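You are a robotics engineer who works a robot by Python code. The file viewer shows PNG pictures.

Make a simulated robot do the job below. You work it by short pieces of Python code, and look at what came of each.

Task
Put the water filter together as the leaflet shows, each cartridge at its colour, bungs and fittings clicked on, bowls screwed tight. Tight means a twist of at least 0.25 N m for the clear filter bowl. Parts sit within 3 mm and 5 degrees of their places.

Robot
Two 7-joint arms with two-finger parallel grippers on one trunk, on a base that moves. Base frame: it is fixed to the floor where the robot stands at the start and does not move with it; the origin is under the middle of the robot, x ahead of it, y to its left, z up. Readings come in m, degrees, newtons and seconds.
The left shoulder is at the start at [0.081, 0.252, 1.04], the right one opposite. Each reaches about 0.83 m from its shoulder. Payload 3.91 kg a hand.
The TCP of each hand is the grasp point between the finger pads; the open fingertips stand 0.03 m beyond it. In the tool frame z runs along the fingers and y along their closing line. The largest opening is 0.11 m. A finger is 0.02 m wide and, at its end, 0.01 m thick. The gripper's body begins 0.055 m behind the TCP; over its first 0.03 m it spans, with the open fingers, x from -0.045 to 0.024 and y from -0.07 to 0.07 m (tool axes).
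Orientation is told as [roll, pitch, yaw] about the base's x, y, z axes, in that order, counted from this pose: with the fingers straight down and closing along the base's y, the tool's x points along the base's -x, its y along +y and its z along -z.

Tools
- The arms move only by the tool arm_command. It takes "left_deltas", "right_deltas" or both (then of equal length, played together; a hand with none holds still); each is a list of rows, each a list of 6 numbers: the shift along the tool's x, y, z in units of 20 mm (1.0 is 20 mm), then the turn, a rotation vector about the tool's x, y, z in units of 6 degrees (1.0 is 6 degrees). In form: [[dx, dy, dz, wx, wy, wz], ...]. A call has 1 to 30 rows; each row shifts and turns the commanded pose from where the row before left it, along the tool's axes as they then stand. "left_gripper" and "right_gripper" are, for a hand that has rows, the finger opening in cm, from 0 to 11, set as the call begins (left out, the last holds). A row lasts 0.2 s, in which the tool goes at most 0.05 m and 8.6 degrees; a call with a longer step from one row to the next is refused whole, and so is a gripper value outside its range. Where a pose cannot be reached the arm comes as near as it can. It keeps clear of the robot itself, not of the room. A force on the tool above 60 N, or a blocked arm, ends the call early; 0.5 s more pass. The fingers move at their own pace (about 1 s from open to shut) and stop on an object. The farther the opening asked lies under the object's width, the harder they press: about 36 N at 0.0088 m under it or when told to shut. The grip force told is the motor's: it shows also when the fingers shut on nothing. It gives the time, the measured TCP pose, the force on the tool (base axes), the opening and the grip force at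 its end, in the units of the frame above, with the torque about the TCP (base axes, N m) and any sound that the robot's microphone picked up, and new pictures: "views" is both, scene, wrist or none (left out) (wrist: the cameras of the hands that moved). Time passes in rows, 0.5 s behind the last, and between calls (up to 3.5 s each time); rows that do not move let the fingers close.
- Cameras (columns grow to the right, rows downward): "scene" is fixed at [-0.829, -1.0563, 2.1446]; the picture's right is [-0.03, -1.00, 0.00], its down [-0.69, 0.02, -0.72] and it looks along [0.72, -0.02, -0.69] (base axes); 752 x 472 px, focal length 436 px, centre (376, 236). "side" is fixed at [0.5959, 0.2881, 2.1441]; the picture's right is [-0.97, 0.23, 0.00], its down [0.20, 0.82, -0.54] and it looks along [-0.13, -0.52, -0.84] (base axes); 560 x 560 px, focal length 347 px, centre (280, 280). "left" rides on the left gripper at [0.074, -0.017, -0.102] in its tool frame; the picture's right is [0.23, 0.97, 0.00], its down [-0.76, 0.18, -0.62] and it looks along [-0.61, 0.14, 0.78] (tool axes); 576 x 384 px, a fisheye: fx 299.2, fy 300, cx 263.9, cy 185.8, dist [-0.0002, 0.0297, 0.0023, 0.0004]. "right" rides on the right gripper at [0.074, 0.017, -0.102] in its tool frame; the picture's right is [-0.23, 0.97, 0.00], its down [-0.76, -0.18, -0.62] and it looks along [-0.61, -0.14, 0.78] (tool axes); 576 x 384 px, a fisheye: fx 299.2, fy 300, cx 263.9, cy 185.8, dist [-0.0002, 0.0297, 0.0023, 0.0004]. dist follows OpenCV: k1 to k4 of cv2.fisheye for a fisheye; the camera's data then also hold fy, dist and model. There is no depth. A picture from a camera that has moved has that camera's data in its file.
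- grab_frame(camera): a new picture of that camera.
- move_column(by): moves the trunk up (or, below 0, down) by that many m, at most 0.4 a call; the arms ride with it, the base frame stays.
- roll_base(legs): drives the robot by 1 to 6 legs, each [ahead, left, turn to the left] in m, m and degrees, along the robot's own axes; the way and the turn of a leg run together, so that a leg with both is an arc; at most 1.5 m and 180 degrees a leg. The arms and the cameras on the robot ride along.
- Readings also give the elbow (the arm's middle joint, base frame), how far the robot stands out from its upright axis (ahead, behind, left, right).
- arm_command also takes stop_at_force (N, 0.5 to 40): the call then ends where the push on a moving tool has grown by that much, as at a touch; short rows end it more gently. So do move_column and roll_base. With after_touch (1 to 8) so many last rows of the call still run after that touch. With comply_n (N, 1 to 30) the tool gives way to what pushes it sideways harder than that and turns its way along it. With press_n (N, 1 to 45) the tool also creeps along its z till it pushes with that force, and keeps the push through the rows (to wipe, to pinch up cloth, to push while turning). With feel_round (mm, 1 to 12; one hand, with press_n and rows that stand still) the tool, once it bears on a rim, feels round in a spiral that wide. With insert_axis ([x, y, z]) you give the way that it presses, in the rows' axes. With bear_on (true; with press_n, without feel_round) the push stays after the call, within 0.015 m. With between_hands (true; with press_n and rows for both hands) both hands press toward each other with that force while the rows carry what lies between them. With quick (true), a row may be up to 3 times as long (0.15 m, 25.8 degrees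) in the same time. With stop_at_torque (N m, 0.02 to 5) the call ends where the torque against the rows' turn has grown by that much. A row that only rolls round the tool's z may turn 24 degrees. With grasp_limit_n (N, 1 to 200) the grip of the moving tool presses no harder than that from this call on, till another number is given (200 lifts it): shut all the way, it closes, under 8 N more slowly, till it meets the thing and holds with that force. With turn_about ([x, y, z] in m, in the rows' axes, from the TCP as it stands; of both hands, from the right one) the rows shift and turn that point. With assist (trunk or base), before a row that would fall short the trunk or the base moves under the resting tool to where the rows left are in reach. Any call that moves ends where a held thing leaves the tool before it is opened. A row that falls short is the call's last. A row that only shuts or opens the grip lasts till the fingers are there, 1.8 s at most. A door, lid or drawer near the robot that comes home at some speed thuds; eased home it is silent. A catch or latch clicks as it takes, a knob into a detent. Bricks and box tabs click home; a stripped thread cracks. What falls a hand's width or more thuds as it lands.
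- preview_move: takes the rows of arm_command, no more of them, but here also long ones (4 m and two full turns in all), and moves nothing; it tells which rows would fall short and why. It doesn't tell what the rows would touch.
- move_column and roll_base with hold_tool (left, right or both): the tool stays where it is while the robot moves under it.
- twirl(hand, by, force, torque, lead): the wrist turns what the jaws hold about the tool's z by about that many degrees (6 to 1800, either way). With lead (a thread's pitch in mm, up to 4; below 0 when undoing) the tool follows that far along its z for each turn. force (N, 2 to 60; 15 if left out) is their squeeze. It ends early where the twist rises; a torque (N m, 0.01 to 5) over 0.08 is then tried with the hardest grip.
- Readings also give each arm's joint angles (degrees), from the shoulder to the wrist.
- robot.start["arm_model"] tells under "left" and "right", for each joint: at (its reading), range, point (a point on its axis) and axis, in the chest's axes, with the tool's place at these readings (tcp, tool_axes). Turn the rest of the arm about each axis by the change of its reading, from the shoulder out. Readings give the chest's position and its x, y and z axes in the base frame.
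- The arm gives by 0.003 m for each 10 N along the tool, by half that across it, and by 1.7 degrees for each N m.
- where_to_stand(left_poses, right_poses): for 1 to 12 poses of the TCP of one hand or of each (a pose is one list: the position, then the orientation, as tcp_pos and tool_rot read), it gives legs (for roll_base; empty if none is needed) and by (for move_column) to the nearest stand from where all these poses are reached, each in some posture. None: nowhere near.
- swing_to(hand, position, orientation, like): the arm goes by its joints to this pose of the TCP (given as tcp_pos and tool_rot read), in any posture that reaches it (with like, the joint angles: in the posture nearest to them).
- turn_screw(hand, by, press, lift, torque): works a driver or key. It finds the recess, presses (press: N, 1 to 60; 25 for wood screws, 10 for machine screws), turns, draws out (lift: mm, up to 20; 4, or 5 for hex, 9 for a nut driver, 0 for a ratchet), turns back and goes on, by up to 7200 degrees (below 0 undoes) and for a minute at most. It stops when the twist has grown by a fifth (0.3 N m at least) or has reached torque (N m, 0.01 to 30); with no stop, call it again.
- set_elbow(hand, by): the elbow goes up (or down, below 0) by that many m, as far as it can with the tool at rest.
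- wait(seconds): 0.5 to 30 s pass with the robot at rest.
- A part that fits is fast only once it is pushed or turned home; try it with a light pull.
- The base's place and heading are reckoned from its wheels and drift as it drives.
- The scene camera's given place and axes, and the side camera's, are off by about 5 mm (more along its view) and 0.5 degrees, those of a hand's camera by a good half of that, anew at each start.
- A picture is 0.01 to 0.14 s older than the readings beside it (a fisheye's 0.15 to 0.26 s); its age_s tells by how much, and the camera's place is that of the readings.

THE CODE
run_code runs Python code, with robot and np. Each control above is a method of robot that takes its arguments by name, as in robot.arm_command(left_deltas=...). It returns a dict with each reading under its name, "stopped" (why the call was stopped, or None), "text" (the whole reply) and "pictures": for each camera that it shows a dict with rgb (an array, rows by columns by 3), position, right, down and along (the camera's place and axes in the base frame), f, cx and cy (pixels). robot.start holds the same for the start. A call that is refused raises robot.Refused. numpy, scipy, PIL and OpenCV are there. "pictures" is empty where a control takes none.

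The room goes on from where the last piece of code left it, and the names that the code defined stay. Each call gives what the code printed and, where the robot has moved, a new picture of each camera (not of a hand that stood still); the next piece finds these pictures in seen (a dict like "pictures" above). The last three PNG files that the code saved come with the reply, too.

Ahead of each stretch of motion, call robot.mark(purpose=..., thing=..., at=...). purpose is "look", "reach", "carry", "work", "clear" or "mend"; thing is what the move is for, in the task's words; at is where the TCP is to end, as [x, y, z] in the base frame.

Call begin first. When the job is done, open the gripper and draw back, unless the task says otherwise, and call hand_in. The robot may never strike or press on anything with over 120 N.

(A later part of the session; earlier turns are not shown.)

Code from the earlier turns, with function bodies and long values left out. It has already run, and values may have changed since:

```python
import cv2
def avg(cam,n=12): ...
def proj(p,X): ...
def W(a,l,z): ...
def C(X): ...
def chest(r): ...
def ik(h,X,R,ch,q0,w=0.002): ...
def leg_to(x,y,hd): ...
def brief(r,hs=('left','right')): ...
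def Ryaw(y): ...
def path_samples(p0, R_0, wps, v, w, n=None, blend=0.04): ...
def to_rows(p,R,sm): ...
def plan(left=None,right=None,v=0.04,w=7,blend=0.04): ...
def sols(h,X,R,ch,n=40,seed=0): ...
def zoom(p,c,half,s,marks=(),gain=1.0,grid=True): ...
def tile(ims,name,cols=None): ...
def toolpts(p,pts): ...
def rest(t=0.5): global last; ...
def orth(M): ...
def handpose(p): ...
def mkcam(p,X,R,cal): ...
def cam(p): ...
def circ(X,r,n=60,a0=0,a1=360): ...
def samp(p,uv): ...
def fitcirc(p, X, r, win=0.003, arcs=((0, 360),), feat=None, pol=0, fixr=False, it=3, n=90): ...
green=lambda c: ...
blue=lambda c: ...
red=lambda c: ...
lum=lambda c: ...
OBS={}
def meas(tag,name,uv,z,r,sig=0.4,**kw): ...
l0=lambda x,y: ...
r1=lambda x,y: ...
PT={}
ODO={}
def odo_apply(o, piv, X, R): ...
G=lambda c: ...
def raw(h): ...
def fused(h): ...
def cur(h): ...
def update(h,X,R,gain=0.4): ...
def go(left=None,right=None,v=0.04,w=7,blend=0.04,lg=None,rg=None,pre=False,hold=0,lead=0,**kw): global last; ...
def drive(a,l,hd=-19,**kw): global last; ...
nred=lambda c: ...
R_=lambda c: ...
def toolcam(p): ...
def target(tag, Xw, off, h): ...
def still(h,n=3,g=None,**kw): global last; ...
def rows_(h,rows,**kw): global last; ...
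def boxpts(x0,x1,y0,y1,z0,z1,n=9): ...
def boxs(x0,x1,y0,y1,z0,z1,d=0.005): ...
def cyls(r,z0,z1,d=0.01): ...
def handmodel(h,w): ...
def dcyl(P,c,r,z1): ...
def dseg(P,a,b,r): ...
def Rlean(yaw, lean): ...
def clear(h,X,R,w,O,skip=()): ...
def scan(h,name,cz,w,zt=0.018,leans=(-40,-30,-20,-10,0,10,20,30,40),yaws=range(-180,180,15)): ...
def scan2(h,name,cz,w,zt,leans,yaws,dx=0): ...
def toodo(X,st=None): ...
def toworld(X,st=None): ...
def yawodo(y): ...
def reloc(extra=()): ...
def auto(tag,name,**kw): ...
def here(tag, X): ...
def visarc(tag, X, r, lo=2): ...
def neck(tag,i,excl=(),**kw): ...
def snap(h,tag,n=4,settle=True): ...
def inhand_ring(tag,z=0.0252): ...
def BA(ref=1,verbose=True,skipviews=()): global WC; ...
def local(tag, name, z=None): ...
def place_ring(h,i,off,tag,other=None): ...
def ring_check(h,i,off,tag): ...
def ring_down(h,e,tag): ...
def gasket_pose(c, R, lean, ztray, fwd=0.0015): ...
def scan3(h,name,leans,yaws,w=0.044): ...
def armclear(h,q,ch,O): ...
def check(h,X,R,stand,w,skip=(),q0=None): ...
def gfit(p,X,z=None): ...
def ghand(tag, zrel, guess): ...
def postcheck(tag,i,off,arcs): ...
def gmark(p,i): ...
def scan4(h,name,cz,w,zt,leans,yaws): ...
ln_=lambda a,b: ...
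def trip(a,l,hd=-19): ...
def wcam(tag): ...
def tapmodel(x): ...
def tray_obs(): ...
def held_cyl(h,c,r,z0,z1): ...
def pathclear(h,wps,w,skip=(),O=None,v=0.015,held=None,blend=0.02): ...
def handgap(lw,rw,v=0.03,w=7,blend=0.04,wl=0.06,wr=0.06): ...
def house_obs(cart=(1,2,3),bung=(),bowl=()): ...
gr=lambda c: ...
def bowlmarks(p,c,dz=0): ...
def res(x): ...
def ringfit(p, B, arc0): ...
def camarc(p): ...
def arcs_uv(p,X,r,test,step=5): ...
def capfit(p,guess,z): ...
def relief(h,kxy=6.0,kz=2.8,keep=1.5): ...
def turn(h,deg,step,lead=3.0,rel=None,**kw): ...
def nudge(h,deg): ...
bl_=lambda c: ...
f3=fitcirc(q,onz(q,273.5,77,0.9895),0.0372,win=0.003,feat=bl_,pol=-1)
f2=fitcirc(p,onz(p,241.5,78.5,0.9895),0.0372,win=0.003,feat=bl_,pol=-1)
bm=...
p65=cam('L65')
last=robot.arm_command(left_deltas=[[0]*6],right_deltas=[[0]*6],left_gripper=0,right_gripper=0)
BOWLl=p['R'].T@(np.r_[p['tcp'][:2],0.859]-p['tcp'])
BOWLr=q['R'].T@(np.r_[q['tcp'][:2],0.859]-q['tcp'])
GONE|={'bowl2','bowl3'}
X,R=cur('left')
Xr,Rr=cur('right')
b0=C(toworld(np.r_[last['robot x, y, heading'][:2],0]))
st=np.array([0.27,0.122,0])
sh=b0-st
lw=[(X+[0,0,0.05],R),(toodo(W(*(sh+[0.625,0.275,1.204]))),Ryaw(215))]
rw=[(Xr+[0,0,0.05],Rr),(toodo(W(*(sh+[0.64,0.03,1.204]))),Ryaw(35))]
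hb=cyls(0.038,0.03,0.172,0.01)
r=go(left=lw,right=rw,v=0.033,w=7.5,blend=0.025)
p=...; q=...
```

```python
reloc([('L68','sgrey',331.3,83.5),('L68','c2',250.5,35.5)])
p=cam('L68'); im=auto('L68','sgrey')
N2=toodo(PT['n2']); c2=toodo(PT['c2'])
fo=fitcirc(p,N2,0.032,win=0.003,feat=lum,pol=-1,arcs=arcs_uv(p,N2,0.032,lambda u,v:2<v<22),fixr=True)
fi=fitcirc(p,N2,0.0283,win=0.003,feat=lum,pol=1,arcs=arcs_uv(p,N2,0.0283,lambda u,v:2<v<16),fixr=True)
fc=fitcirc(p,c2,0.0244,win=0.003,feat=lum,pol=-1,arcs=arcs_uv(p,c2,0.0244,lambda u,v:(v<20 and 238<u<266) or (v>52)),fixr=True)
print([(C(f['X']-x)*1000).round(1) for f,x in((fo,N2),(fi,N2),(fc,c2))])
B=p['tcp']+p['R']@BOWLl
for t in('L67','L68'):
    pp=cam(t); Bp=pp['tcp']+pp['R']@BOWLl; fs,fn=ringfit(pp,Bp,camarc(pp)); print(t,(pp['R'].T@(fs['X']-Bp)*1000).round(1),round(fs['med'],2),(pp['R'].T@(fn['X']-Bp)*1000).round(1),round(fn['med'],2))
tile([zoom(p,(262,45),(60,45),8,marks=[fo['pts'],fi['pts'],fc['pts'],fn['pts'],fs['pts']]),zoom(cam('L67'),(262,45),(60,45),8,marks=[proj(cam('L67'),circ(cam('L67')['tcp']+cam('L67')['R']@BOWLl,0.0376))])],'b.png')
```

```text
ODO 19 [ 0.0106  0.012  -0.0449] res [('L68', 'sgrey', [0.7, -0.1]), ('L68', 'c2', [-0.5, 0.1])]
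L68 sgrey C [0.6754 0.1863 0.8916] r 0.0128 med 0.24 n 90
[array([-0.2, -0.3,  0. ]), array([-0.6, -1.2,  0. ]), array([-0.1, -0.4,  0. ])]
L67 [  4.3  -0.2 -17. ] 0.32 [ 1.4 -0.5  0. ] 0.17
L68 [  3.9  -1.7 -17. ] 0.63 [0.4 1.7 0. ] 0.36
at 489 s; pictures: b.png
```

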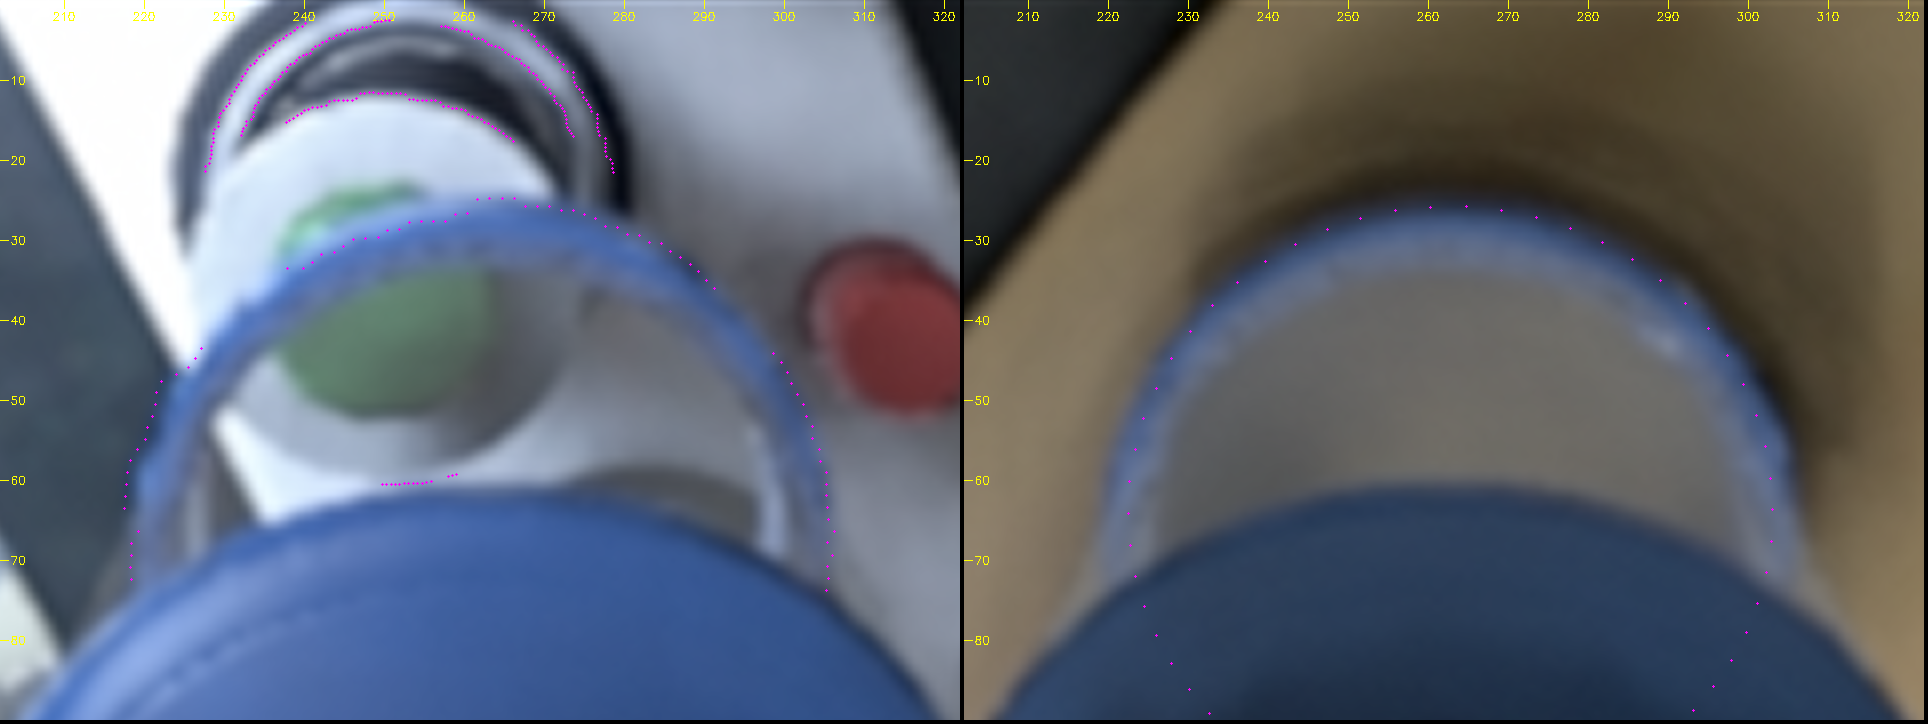

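```python
OBS['L68','n2']=(*proj(p,(fo['X']*0.6+fi['X']*0.4)),0.5); reloc()
print(C(toworld(np.r_[last['robot x, y, heading'][:2],0])))
BOWLl=np.array([0.0013,0.0,0.1711])
X,R=cur('left'); N=local('L68','n2'); RW=Ryaw(215.6)
Xa=np.r_[N[:2],1.031]-RW@BOWLl; Xh=np.r_[N[:2],0.917]-RW@BOWLl
lw=[(Xa,RW),(Xh,RW)]
print(pathclear('left',lw,0.04,O={'w1':house_obs(bowl=(1,))['w1']},held=hb,blend=0.008,v=0.005))
r=go(left=lw,v=0.015,blend=0.008,pre=True)
if 'every row' in r['text']:
    robot.mark(purpose='carry',thing='clear filter bowl',at=[float(x) for x in Xh-[0,0,0.011]])
    r=go(left=lw,v=0.015,blend=0.008)
    p=snap('left','L69'); B=p['tcp']+p['R']@BOWLl; print(C(B))
    def thru(p,B):
        im=zoom(p,(262,50),(52,38),9,grid=False).astype(float); lo=np.percentile(im[100:380,150:780],5); im=np.clip((im-lo+15)*2.6,0,255).astype(np.uint8); im2=im.copy()
        for r_,z in((0.032,0.908),(0.0283,0.908),(0.0376,B[2])):
            for u,v in proj(p,circ(np.r_[B[:2],z],r_,60)): cv2.circle(im2,(int((u-210)*9),int((v-12)*9)),2,(255,0,255),-1)
        tile([im,im2],'c.png')
    thru(p,B)
```

```text
ODO 19 [ 0.0114  0.0115 -0.0437] res [('L68', 'sgrey', [0.2, 0.2]), ('L68', 'n2', [-0.3, -0.2])]
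[0.2686 0.1229 0.    ]
((0.0438, 'w1'), (0.0211, 'w1'))
11 rows: every row is in reach
t 492.0 stopped: None base [0.2826, 0.0172, -15.9] chest z 1.1991
  left C [0.6035 0.3088 1.0877] rot [0.0, 0.1, -144.4] F [-0.3, 0.0, -1.7] T [0.03, 0.0, 0.0] w 0.0389 gf 35.7 q [139.9, 47.3, -105.2, 130.6, -70.7, 82.8, 131.0]
  * left joints allow a turn about the tool's z of [310.0, -40.0]
  * stops so far 2
  err left [ 0.3  0.4 -0.4] mm [ 0.03 -0.14 -0.04]
[0.6044 0.3102 0.917 ]
at 493 s; pictures: scene, left, side, c.png
```

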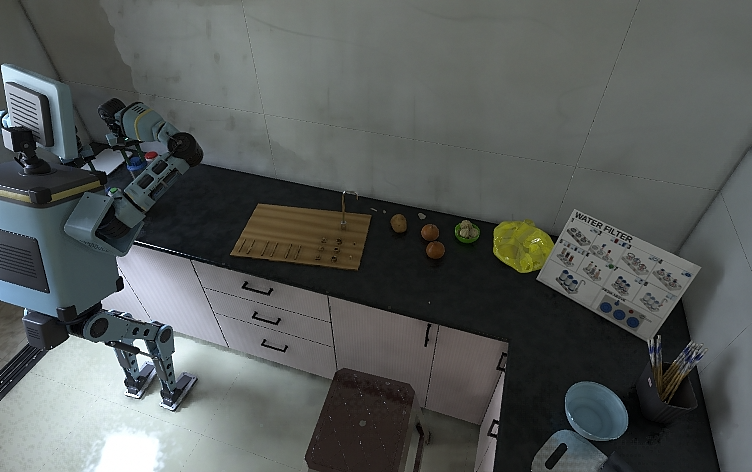

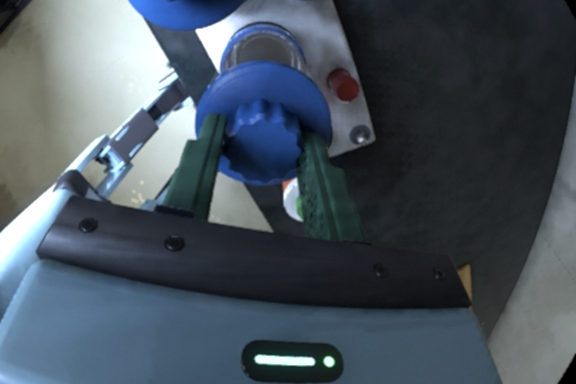

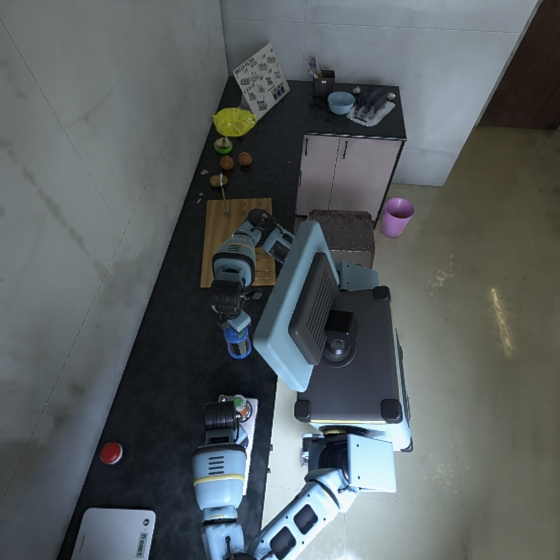

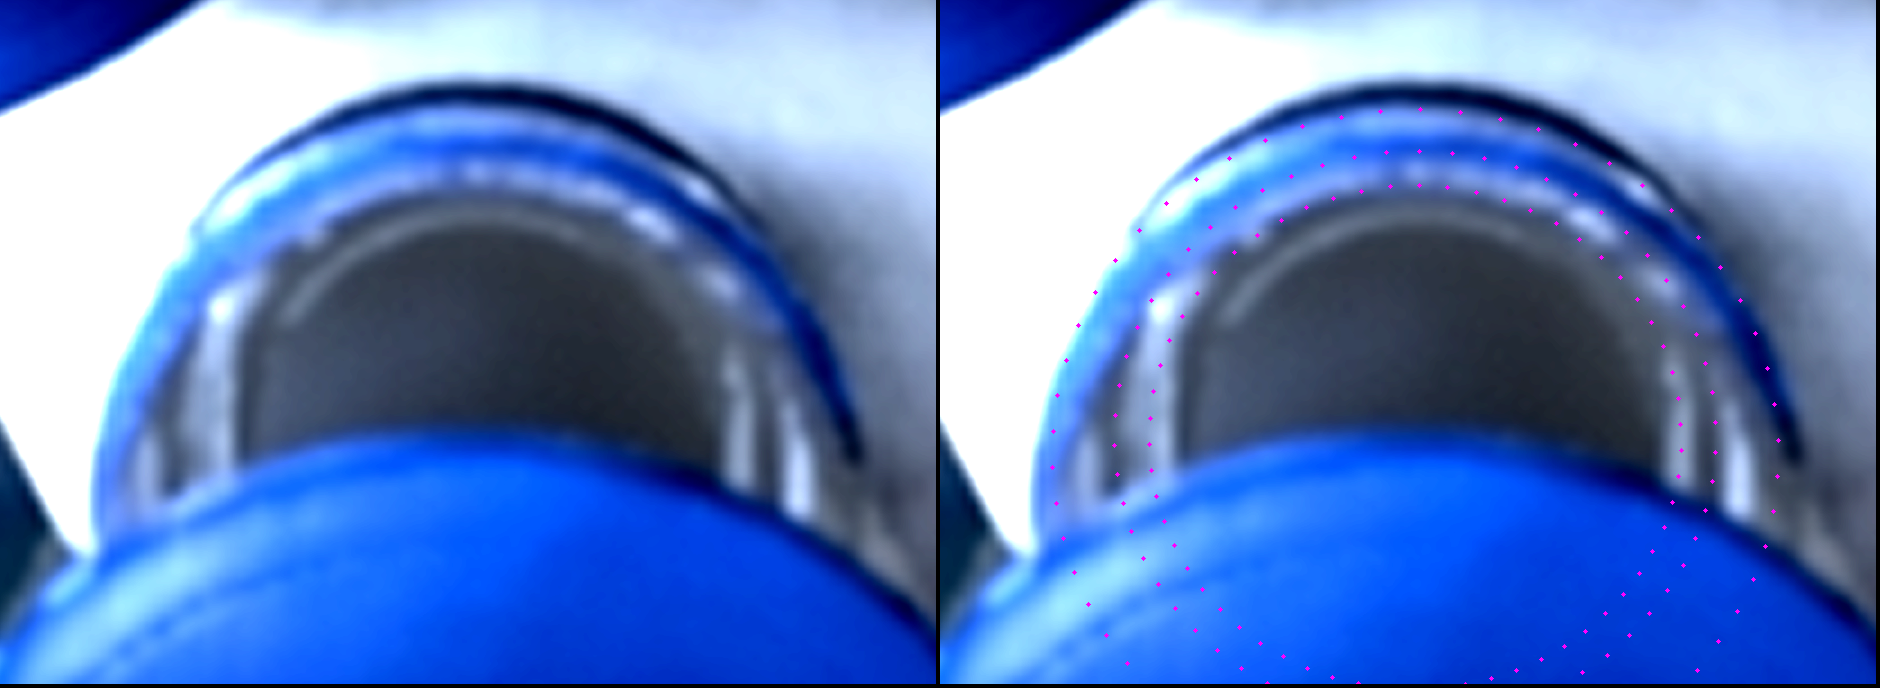

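```python
sg=toodo(PT['sgrey']); f=fitcirc(p,sg,0.013,win=0.003,feat=lum,pol=1); e=f['X']-sg+toodo(PT['n2'])-B
print('n2 via barb - foot',(C(e)*1000).round(1),'in picture right/down',(e[:2]@p['right'][:2]/np.linalg.norm(p['right'][:2])*1000).round(1),(-(e[:2]@p['R'][:2,0])*1000).round(1),f['med'])
a=camarc(p); fo=fitcirc(p,np.r_[B[:2],0.8945],0.0386,win=0.004,feat=lum,pol=1,arcs=((a-35,a+35),),fixr=True); print('oring - foot',(C(fo['X']-B)*1000).round(1), (p['R'].T@(fo['X']-B)*1000).round(1))
```

```text
n2 via barb - foot [ 0.2  0.1 -9. ] in picture right/down 0.1 -0.2 0.18362399805858276
oring - foot [ -0.5  -0.7 -22.5] [-0.9 -0.  22.5]
at 493 s; pictures: none, as the robot has not moved
```

```python
X,R=cur('left'); d=p['R']@np.array([-0.0003,0.0003,0])
r=go(left=[(X+d+[0,0,-0.004],RW),(X+d+[0,0,-0.018],RW)],v=0.0025,blend=0.002,stop_at_force=5)
p=snap('left','L70'); B=p['tcp']+p['R']@BOWLl; print('foot',C(B)); thru(p,B)
```

```text
t 494.5 stopped: stopped in row 7 (left hand): the force on the tool changed by as much as was asked; the commanded pose now lies on the row's line, as far along as the tool got base [0.2827, 0.0172, -15.9] chest z 1.1991
  left C [0.6031 0.308  1.076 ] rot [0.0, 0.1, -144.4] F [3.4, -0.3, -3.5] T [0.04, 0.05, 0.02] w 0.0389 gf 36.0 q [138.6, 47.0, -105.8, 130.9, -72.4, 81.9, 131.6]
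  * left joints allow a turn about the tool's z of [310.0, -40.0]
  * stops so far 2
  * stopped in row 7 (left hand) the force on the tool changed by as much as was asked; the commanded pose now lies on the row's line, as far along as the tool got
  err left [ 0.2 -0.5  6.6] mm [ 0.07 -0.05 -0.04]
foot [0.604  0.309  0.9055]
at 495 s; pictures: scene, left, side, c.png
```

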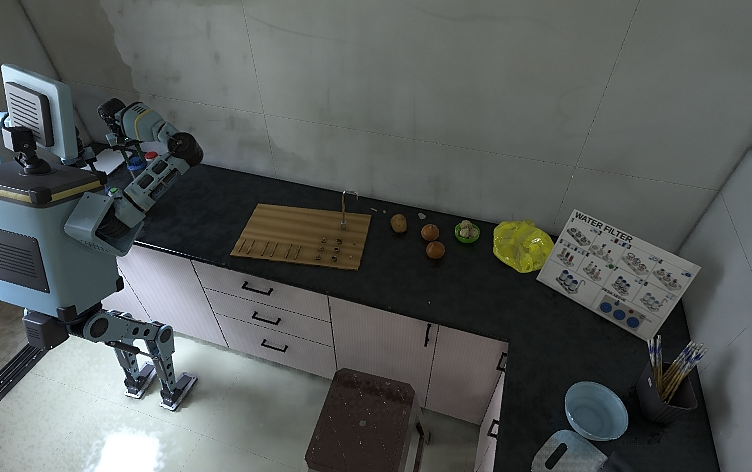

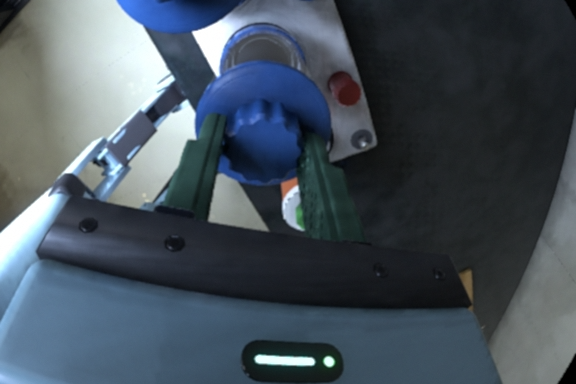

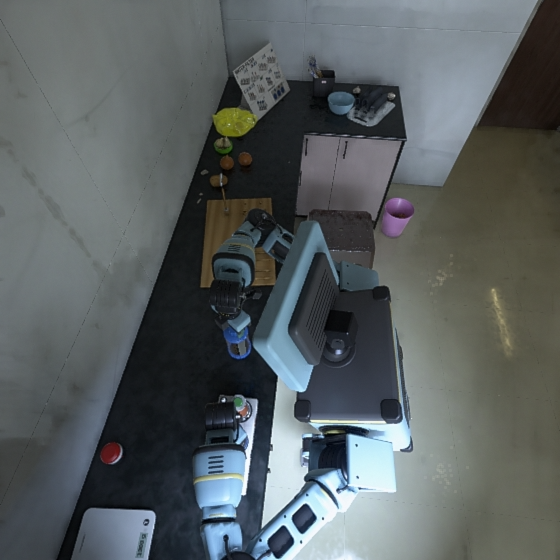

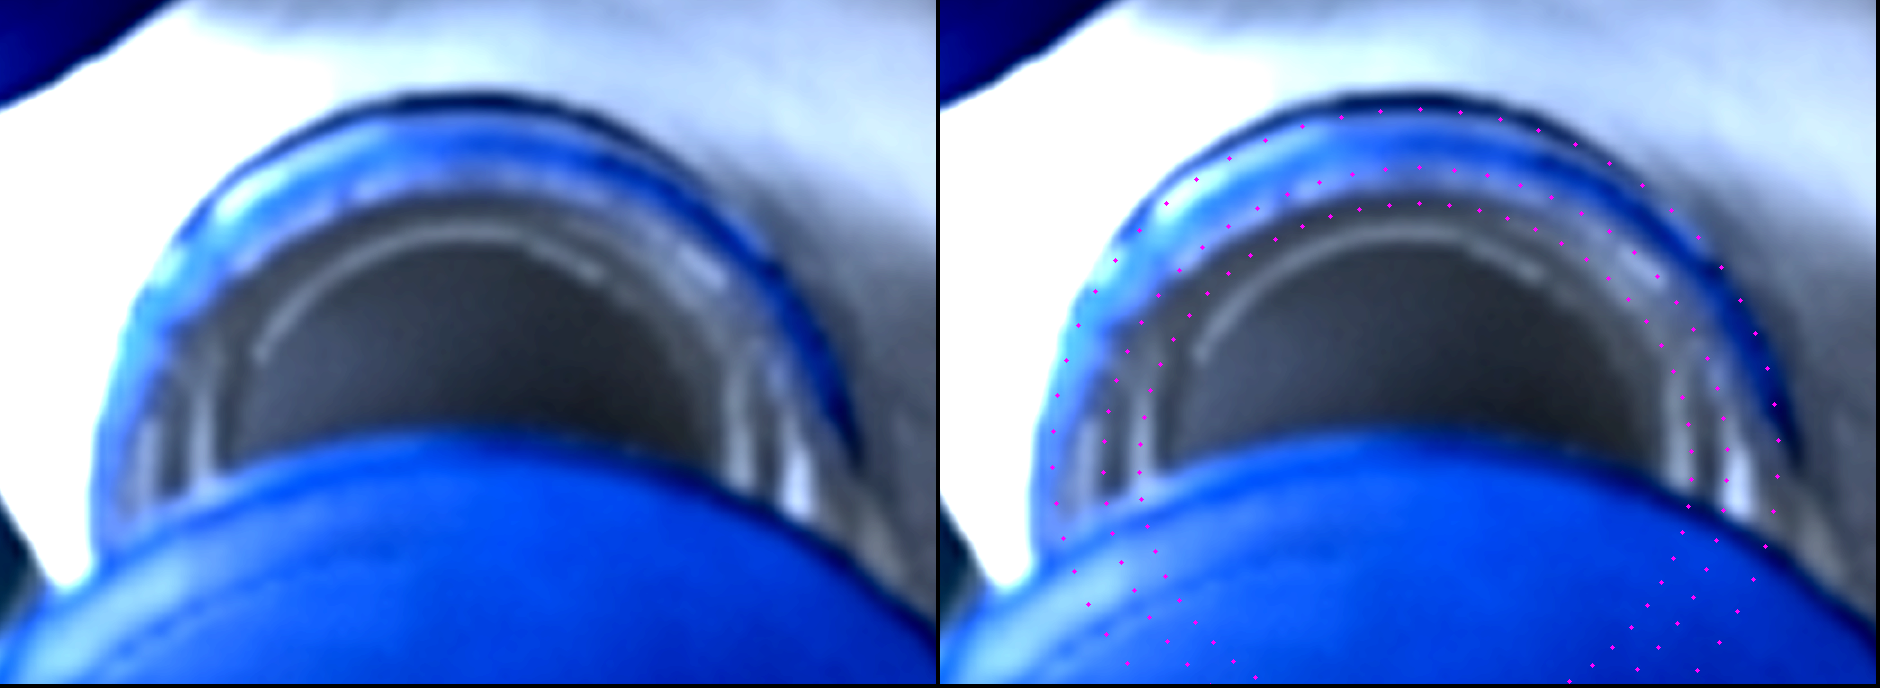

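```python
robot.mark(purpose='work',thing='clear filter bowl',at=[float(x) for x in cur('left')[0]-[0,0,0.0095]])
ZS=[p['tcp'][2]]
r=rows_('left',[[0,0,0,0,0,3.0]]*16+[[0]*6],press_n=4,stop_at_torque=0.2)
p=snap('left','L71'); B=p['tcp']+p['R']@BOWLl; ZS.append(p['tcp'][2]); print('foot',C(B),np.diff(ZS),last['left_mean force'],last['left_torque'],C(last['left_elbow']))
```

```text
t 498.8 stopped: None base [0.2826, 0.0172, -15.9] chest z 1.1997
  left C [0.6062 0.3082 1.0742] rot [0.1, -0.3, -72.0] F [7.4, -0.9, 1.7] T [0.01, 0.03, 0.01] w 0.0389 gf 36.0 q [111.3, 47.6, -76.0, 130.9, -80.1, 100.4, -151.7]
  * left joints allow a turn about the tool's z of [20.0, -330.0]
  * stops so far 2
foot [0.6053 0.3088 0.9032] [-0.0023] [7.68, -1.79, 2.52] [-0.01, 0.08, 0.02] [0.5297 0.6006 1.2017]
at 499 s; pictures: scene, left, side
```

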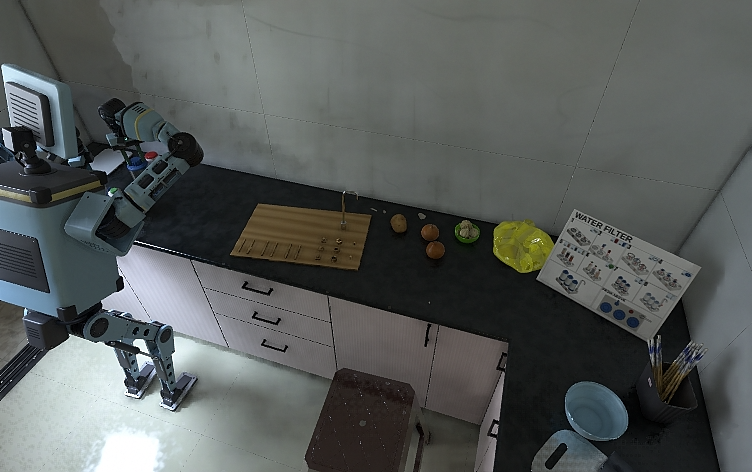

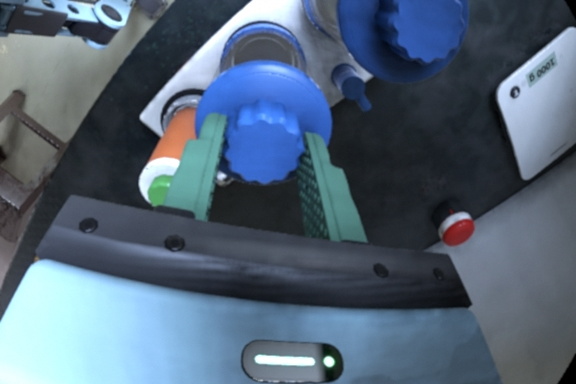

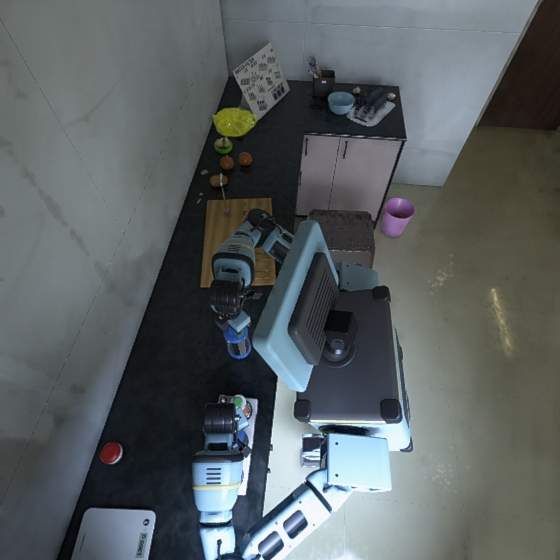

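```python
def regrip(h,back,op=5.2,sg=1):
    rel=relief(h,keep=0.0)
    rows_(h,[[*rel,0,0,0],[0]*6,[0]*6],**{h+'_gripper':op})
    assert last[h+'_grip_width']>op/100-0.004, 'not open'
    n=int(np.ceil(back/24)); r=rows_(h,[[0,0,0,0,0,-back/n/6]]*n)
    assert not r['stopped']
    rows_(h,[[0]*6]*3,**{h+'_gripper':0})
    if last[h+'_grip_force']<25: rows_(h,[[0]*6]*3)
    print('  elbow',C(last[h+'_elbow']))
regrip('left',298)
r=rows_('left',[[0,0,0,0,0,3.0]]*15+[[0]*6],press_n=3,stop_at_torque=0.15)
p=snap('left','L72'); B=p['tcp']+p['R']@BOWLl; ZS.append(p['tcp'][2]); print('foot',C(B),np.diff(ZS),last['left_mean force'],last['left_torque'],C(last['left_elbow']))
off=p['tcp'][2]-1.030
tile([zoom(p,(262,105),(90,95),4,marks=bm(p,off))],'b.png')
```

```text
t 500.1 stopped: None base [0.2826, 0.0173, -15.9] chest z 1.2001
  left C [0.6041 0.3081 1.0751] rot [-0.2, 0.1, -72.4] F [0.2, 0.1, 0.2] T [0.01, -0.01, -0.01] w 0.0517 gf 0.0 q [111.2, 47.3, -76.0, 130.8, -80.0, 100.5, -151.9]
  * left_mean force [0.2, -0.27, 0.25]
  * right_mean force [-0.12, -0.2, -1.99]
  * left joints allow a turn about the tool's z of [20.0, -330.0]
  * stops so far 2
t 503.2 stopped: None base [0.2827, 0.0172, -15.9] chest z 1.2023
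  left C [0.6045 0.307  1.0742] rot [0.0, 0.0, -134.3] F [-0.5, 0.6, 0.4] T [-0.05, -0.01, -0.01] w 0.0517 gf 0.1 q [126.0, 48.5, -93.6, 130.9, -76.7, 89.3, 143.7]
  * left joints allow a turn about the tool's z of [320.0, -30.0]
  * stops so far 2
t 504.2 stopped: None base [0.2826, 0.0172, -15.9] chest z 1.2024
  left C [0.6043 0.307  1.0744] rot [0.1, 0.0, -134.4] F [0.2, 0.0, 0.5] T [-0.02, 0.01, 0.05] w 0.0387 gf 36.1 q [126.0, 48.5, -93.6, 130.9, -76.7, 89.3, 143.6]
  * left_mean force [-0.27, 0.02, 0.06]
  * right_mean force [0.07, -0.1, -1.79]
  * left joints allow a turn about the tool's z of [320.0, -30.0]
  * stops so far 2
  elbow [0.5201 0.6029 1.2595]
t 507.9 stopped: None base [0.2826, 0.0172, -15.9] chest z 1.2024
  left C [0.6065 0.3088 1.0705] rot [0.2, -0.1, -44.3] F [4.9, 0.4, 3.3] T [-0.03, -0.21, 0.04] w 0.0387 gf 36.4 q [105.7, 46.5, -71.4, 130.7, -82.4, 103.7, -123.8]
  * left joints allow a turn about the tool's z of [50.0, -300.0]
  * stops so far 2
foot [0.6059 0.31   0.9002] [-0.0023 -0.003 ] [3.3, 0.21, 3.05] [0.02, -0.18, 0.0] [0.5323 0.5964 1.187 ]
at 508 s; pictures: scene, left, side, b.png
```

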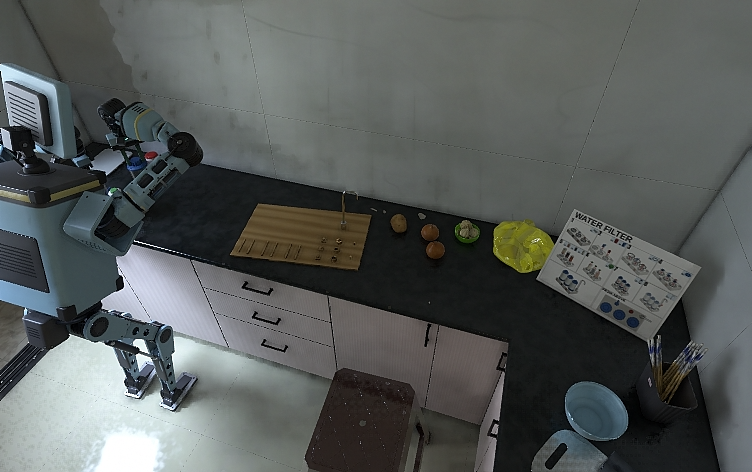

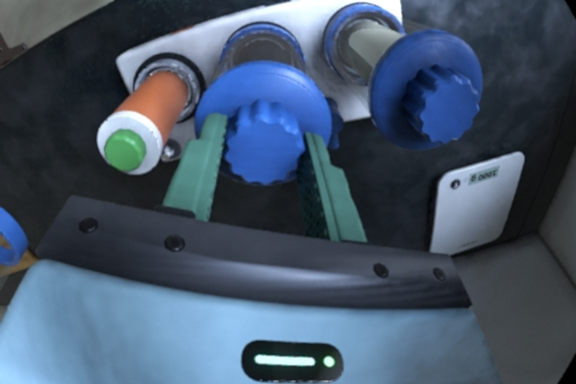

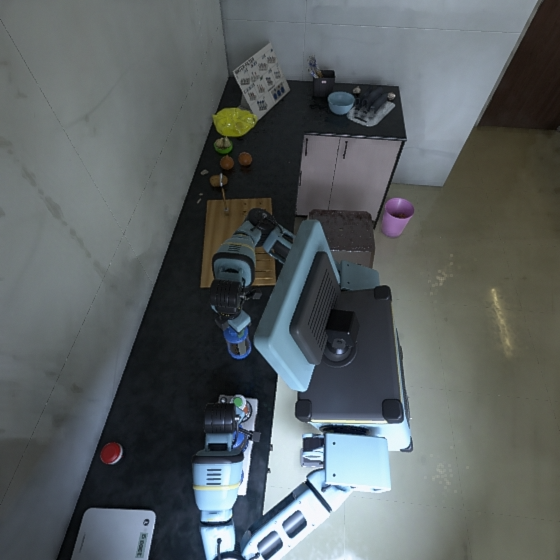

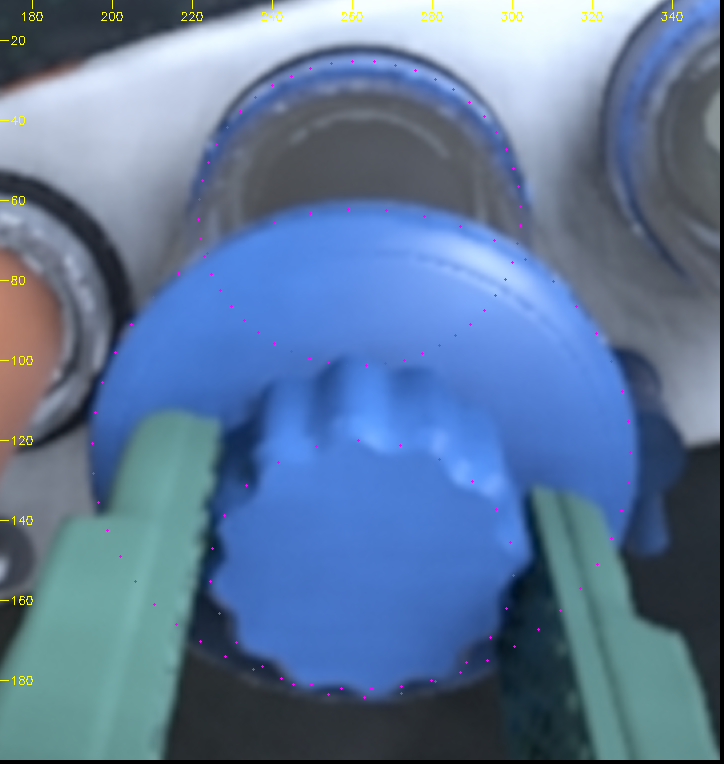

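```python
regrip('left',275)
r=rows_('left',[[0,0,0,0,0,3.0]]*15+[[0]*6],press_n=3,stop_at_torque=0.15)
p=snap('left','L73'); B=p['tcp']+p['R']@BOWLl; ZS.append(p['tcp'][2]); print('foot',C(B),np.diff(ZS),last['left_mean force'],last['left_torque'],C(last['left_elbow']))
off=p['tcp'][2]-1.030
tile([zoom(p,(262,105),(90,95),4,marks=bm(p,off))],'b.png')
```

```text
t 509.3 stopped: None base [0.2826, 0.0172, -15.9] chest z 1.2031
  left C [0.6057 0.3087 1.0723] rot [-0.1, 0.0, -44.4] F [-0.1, 0.1, 0.3] T [0.0, -0.05, 0.03] w 0.0525 gf 0.1 q [106.8, 46.8, -73.0, 130.5, -81.9, 102.6, -124.3]
  * left_mean force [0.27, 0.09, -0.06]
  * right_mean force [0.25, -0.16, -1.77]
  * left joints allow a turn about the tool's z of [50.0, -300.0]
  * stops so far 2
t 512.2 stopped: None base [0.2826, 0.0172, -15.9] chest z 1.2021
  left C [0.6058 0.3087 1.0732] rot [0.2, -0.2, -129.4] F [0.6, -0.6, 0.0] T [-0.01, -0.03, 0.0] w 0.0525 gf 0.1 q [118.9, 48.4, -85.6, 130.9, -78.7, 94.2, 149.7]
  * left joints allow a turn about the tool's z of [320.0, -20.0]
  * stops so far 2
t 513.1 stopped: None base [0.2826, 0.0172, -15.9] chest z 1.2021
  left C [0.6053 0.3088 1.0713] rot [-0.1, -0.3, -129.4] F [-0.4, 0.5, 0.0] T [-0.04, -0.01, 0.01] w 0.0386 gf 36.6 q [118.8, 48.5, -85.6, 130.8, -78.5, 94.2, 149.6]
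  * left_mean force [-0.28, 0.17, 0.05]
  * right_mean force [-0.08, 0.0, -1.65]
  * left joints allow a turn about the tool's z of [320.0, -20.0]
  * stops so far 2
  elbow [0.5232 0.6036 1.2344]
t 516.7 stopped: None base [0.2827, 0.0172, -15.9] chest z 1.2021
  left C [0.6052 0.3084 1.0698] rot [-0.1, -0.3, -39.3] F [4.1, 2.0, 2.3] T [0.11, -0.04, 0.02] w 0.0386 gf 36.3 q [101.4, 45.7, -66.6, 130.9, -83.7, 106.7, -118.4]
  * left joints allow a turn about the tool's z of [50.0, -290.0]
  * stops so far 2
foot [0.605  0.3089 0.8985] [-0.0023 -0.003  -0.0017] [4.61, 2.42, 2.24] [0.02, 0.05, 0.01] [0.5313 0.5955 1.1689]
at 517 s; pictures: scene, left, side, b.png
```

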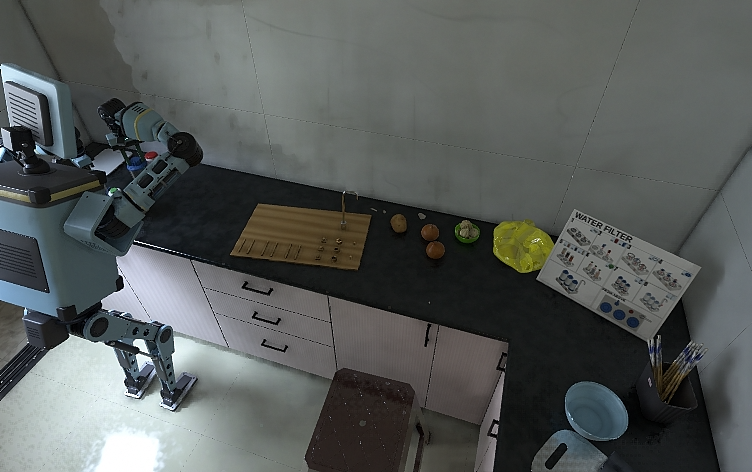

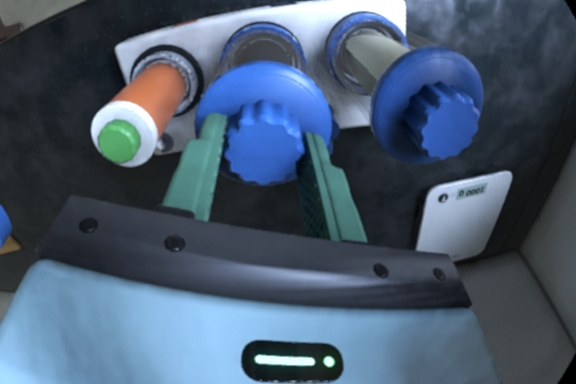

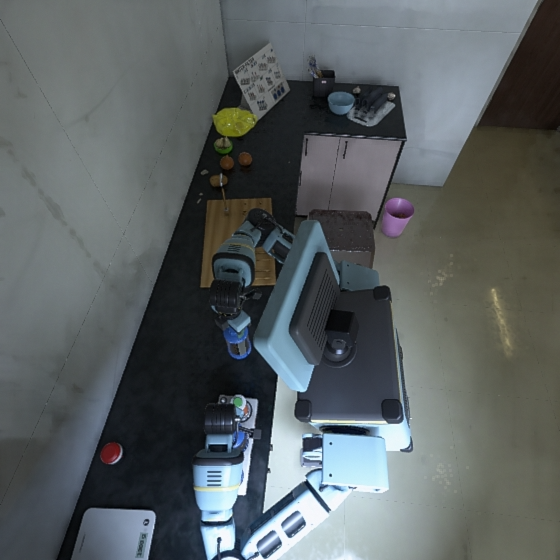

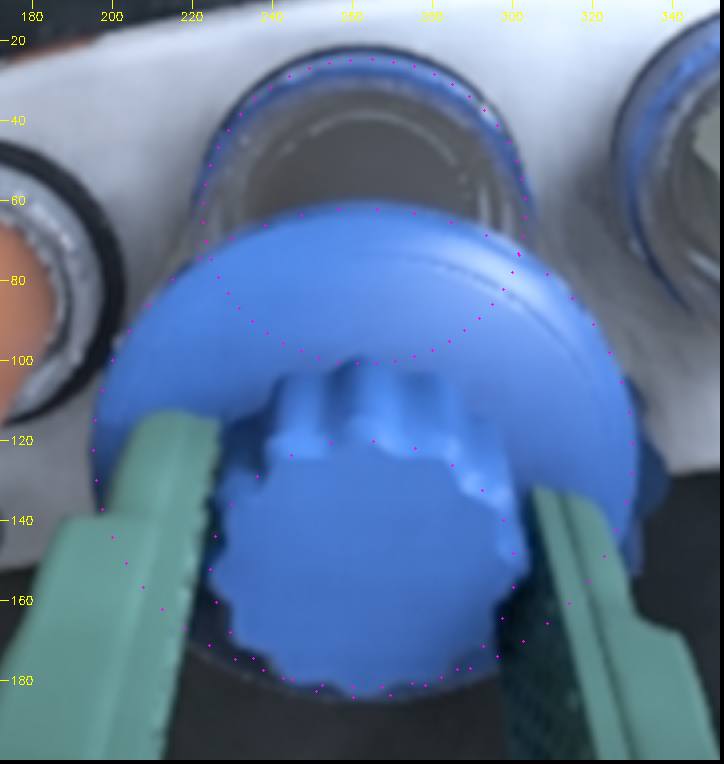

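```python
regrip('left',280)
y0=last['left_tool_rot'][2]
r=rows_('left',[[0,0,0,0,0,15/6]]*12+[[0,0,0,0,0,9/6]]*3+[[0,0,0,0,0,4.5/6]]*15,press_n=2.5,stop_at_torque=0.12)
print('turned',(y0-r['left_tool_rot'][2])%360)
rest(0.5); print(last['left_mean force'],last['left_torque'],last['left_tcp_pos'][2]-0.1711)
```

```text
t 517.9 stopped: None base [0.2826, 0.0172, -15.9] chest z 1.2024
  left C [0.6052 0.3086 1.0694] rot [-0.1, -0.2, -39.4] F [-0.6, 0.8, 0.2] T [0.02, 0.01, -0.03] w 0.0522 gf 0.0 q [102.0, 46.0, -67.8, 131.0, -83.6, 105.8, -118.7]
  * left_mean force [-0.36, -0.37, -0.1]
  * right_mean force [-0.02, -0.12, -1.9]
  * left joints allow a turn about the tool's z of [50.0, -290.0]
  * stops so far 2
t 520.8 stopped: None base [0.2826, 0.0172, -15.9] chest z 1.2022
  left C [0.6054 0.3092 1.0693] rot [0.3, -0.2, -119.1] F [0.2, -0.1, -0.2] T [0.02, 0.04, -0.02] w 0.0522 gf 0.0 q [117.0, 48.6, -84.5, 131.0, -79.8, 94.8, 159.9]
  * left joints allow a turn about the tool's z of [330.0, -10.0]
  * stops so far 2
t 521.7 stopped: None base [0.2826, 0.0172, -15.9] chest z 1.2022
  left C [0.6045 0.309  1.0692] rot [0.2, -0.1, -119.3] F [-0.7, 0.0, -0.4] T [-0.01, -0.01, 0.0] w 0.0388 gf 35.8 q [117.0, 48.6, -84.5, 131.0, -79.7, 94.9, 159.7]
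  * left_mean force [-0.5, 0.09, 0.28]
  * right_mean force [-0.23, -0.01, -1.67]
  * left joints allow a turn about the tool's z of [330.0, -10.0]
  * stops so far 2
  elbow [0.523  0.6057 1.2268]
t 527.6 stopped: stopped in row 27 (left hand): the torque grew by the amount asked; the commanded pose is now the measured one base [0.2826, 0.0172, -15.9] chest z 1.2022
  left C [0.6053 0.3092 1.0676] rot [0.1, -0.1, -14.3] F [0.3, 0.1, -0.4] T [-0.05, 0.0, -0.21] w 0.0388 gf 35.8 q [101.6, 46.0, -67.7, 131.0, -84.0, 106.1, -93.5]
  * left joints allow a turn about the tool's z of [80.0, -260.0]
  * stops so far 2
  * stopped in row 27 (left hand) the torque grew by the amount asked; the commanded pose is now the measured one
turned 255.0
[0.04, 0.87, -0.02] [0.02, 0.04, -0.16] 0.8965000000000001
at 528 s; pictures: scene, left, side
```

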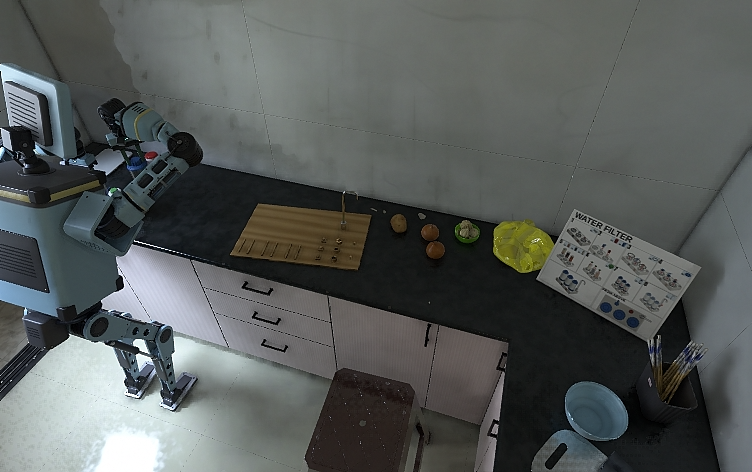

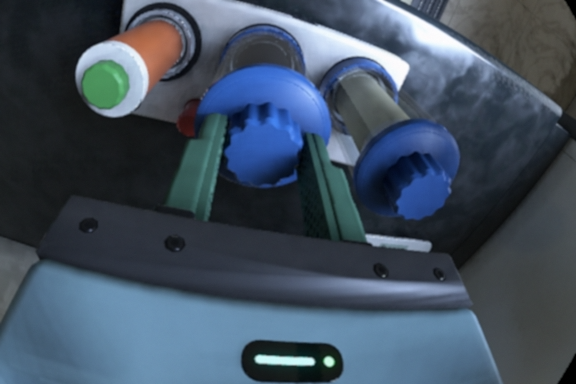

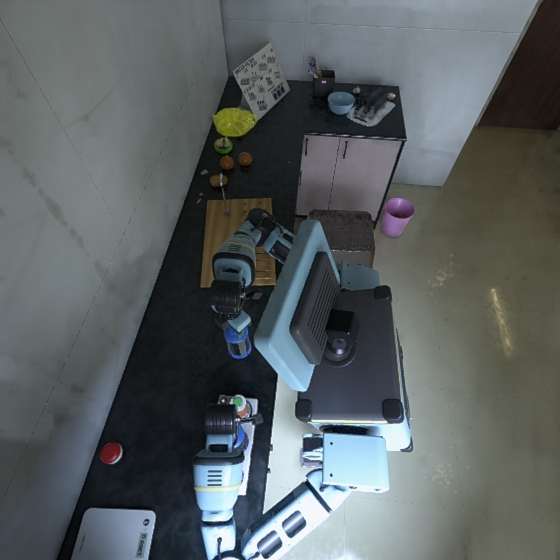

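```python
r=nudge('left',1.2)
for k in range(4):
    Tz=np.mean([robot.grab_frame(camera='side').get('left_torque',last['left_torque'])[2] for _ in range(1)])
    if last['left_torque'][2]>=0.40: break
    r=nudge('left',min(2.0,(0.46-last['left_torque'][2])*12))
```

```text
t 529.0 stopped: None base [0.2826, 0.0172, -15.9] chest z 1.2027
  left C [0.6053 0.3092 1.0676] rot [0.1, -0.2, -14.7] F [-0.8, 0.5, 0.5] T [-0.01, 0.03, 0.22] w 0.0388 gf 35.5 q [104.6, 46.8, -71.3, 131.0, -83.2, 103.6, -94.3]
  * left_mean force [-0.78, -0.35, 0.2]
  * right_mean force [-0.41, -0.32, -1.77]
  * left joints allow a turn about the tool's z of [70.0, -270.0]
  * stops so far 2
  turned 0.6 Tz 0.22
t 529.9 stopped: None base [0.2826, 0.0172, -15.9] chest z 1.2028
  left C [0.6053 0.3092 1.0675] rot [0.1, -0.2, -16.4] F [-1.0, 1.1, 0.6] T [0.03, -0.02, 0.38] w 0.0388 gf 36.4 q [107.8, 47.5, -74.9, 131.0, -82.4, 101.2, -96.4]
  * left_mean force [-0.94, 0.03, 0.61]
  * right_mean force [0.31, 0.18, -1.8]
  * left joints allow a turn about the tool's z of [70.0, -270.0]
  * stops so far 2
  turned 1.7 Tz 0.38
t 530.8 stopped: None base [0.2826, 0.0172, -15.9] chest z 1.2028
  left C [0.6053 0.3092 1.0675] rot [0.2, -0.1, -17.2] F [-0.8, -0.1, 0.7] T [-0.02, 0.01, 0.49] w 0.0388 gf 36.2 q [107.7, 47.5, -74.8, 131.0, -82.4, 101.2, -97.2]
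  * left_mean force [-0.51, -0.46, 0.37]
  * right_mean force [0.33, -0.22, -1.42]
  * left joints allow a turn about the tool's z of [70.0, -270.0]
  * stops so far 2
  turned 0.8 Tz 0.49
at 531 s; pictures: scene, left, side
```

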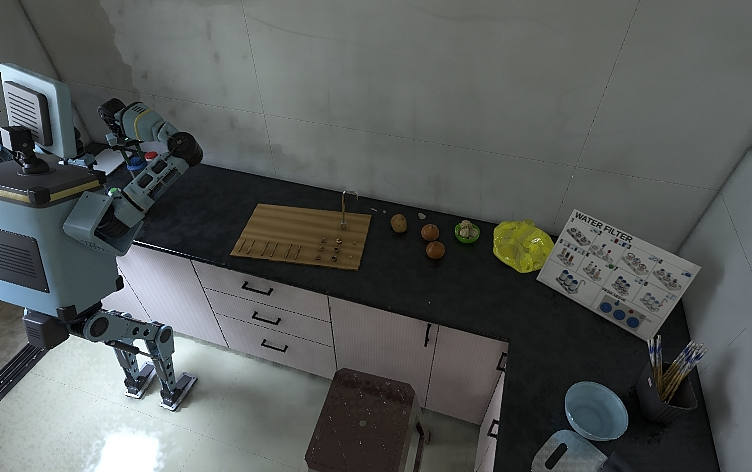

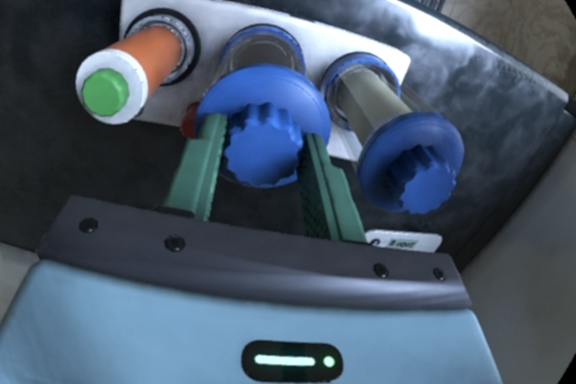

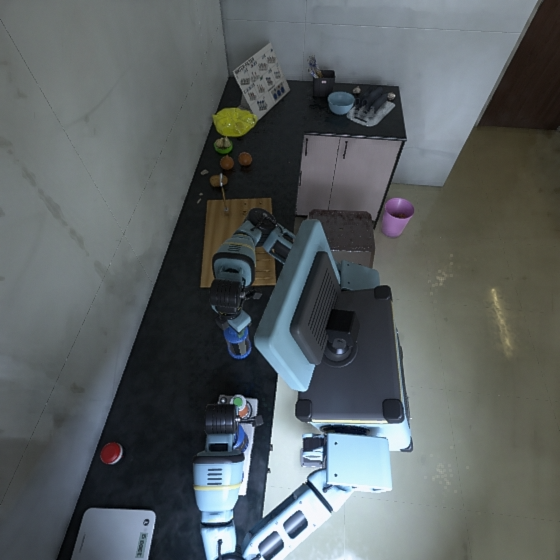

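```python
side2=avg('side',3); b=cv2.cvtColor(side2['rgb'],cv2.COLOR_RGB2GRAY).astype(np.float32)
p=snap('left','L74',settle=False)
print('n3 vs map',[(C(f['X']-toodo(PT['n3']))*1000).round(1) for f in[fitcirc(p,toodo(PT['n3']),0.032,win=0.004,feat=lum,pol=-1,arcs=arcs_uv(p,toodo(PT['n3']),0.032,lambda u,v:u>160 and v>3),fixr=True)]])
c3=toodo(PT['c3']); f=fitcirc(p,c3,0.0244,win=0.004,feat=lum,pol=-1,arcs=arcs_uv(p,c3,0.0244,lambda u,v:u<110 or v>100),fixr=True); print('c3 vs map',(C(f['X']-c3)*1000).round(1))
X,R=cur('left'); Xr,Rr=cur('right')
N3=toodo(PT['n3']); RB=Ryaw(52)
lw=[(X+[0,0,0.06],R),(toodo(W(0.70,0.47,1.135)),R)]
rw=[(np.r_[N3[:2],1.033]-RB@BOWLr+W(0,-0.012,0),RB)]
print(handgap(lw,rw,v=0.03,wl=0.056,wr=0.04,blend=0.025),pathclear('left',lw,0.056,O=house_obs(bung=(3,),bowl=(1,)),blend=0.025))
r=go(left=lw,right=rw,v=0.03,blend=0.025,pre=True)
```

```text
n3 vs map [array([0.3, 2. , 0. ])]
c3 vs map [ 4.5 -2.1  0. ]
[0.134, 0.118, 0.109, 0.113, 0.124, 0.134, 0.145, 0.154, 0.163, 0.167] ((0.0234, 'w1'), None)
10 rows: every row is in reach
at 531 s; pictures: scene, side
```

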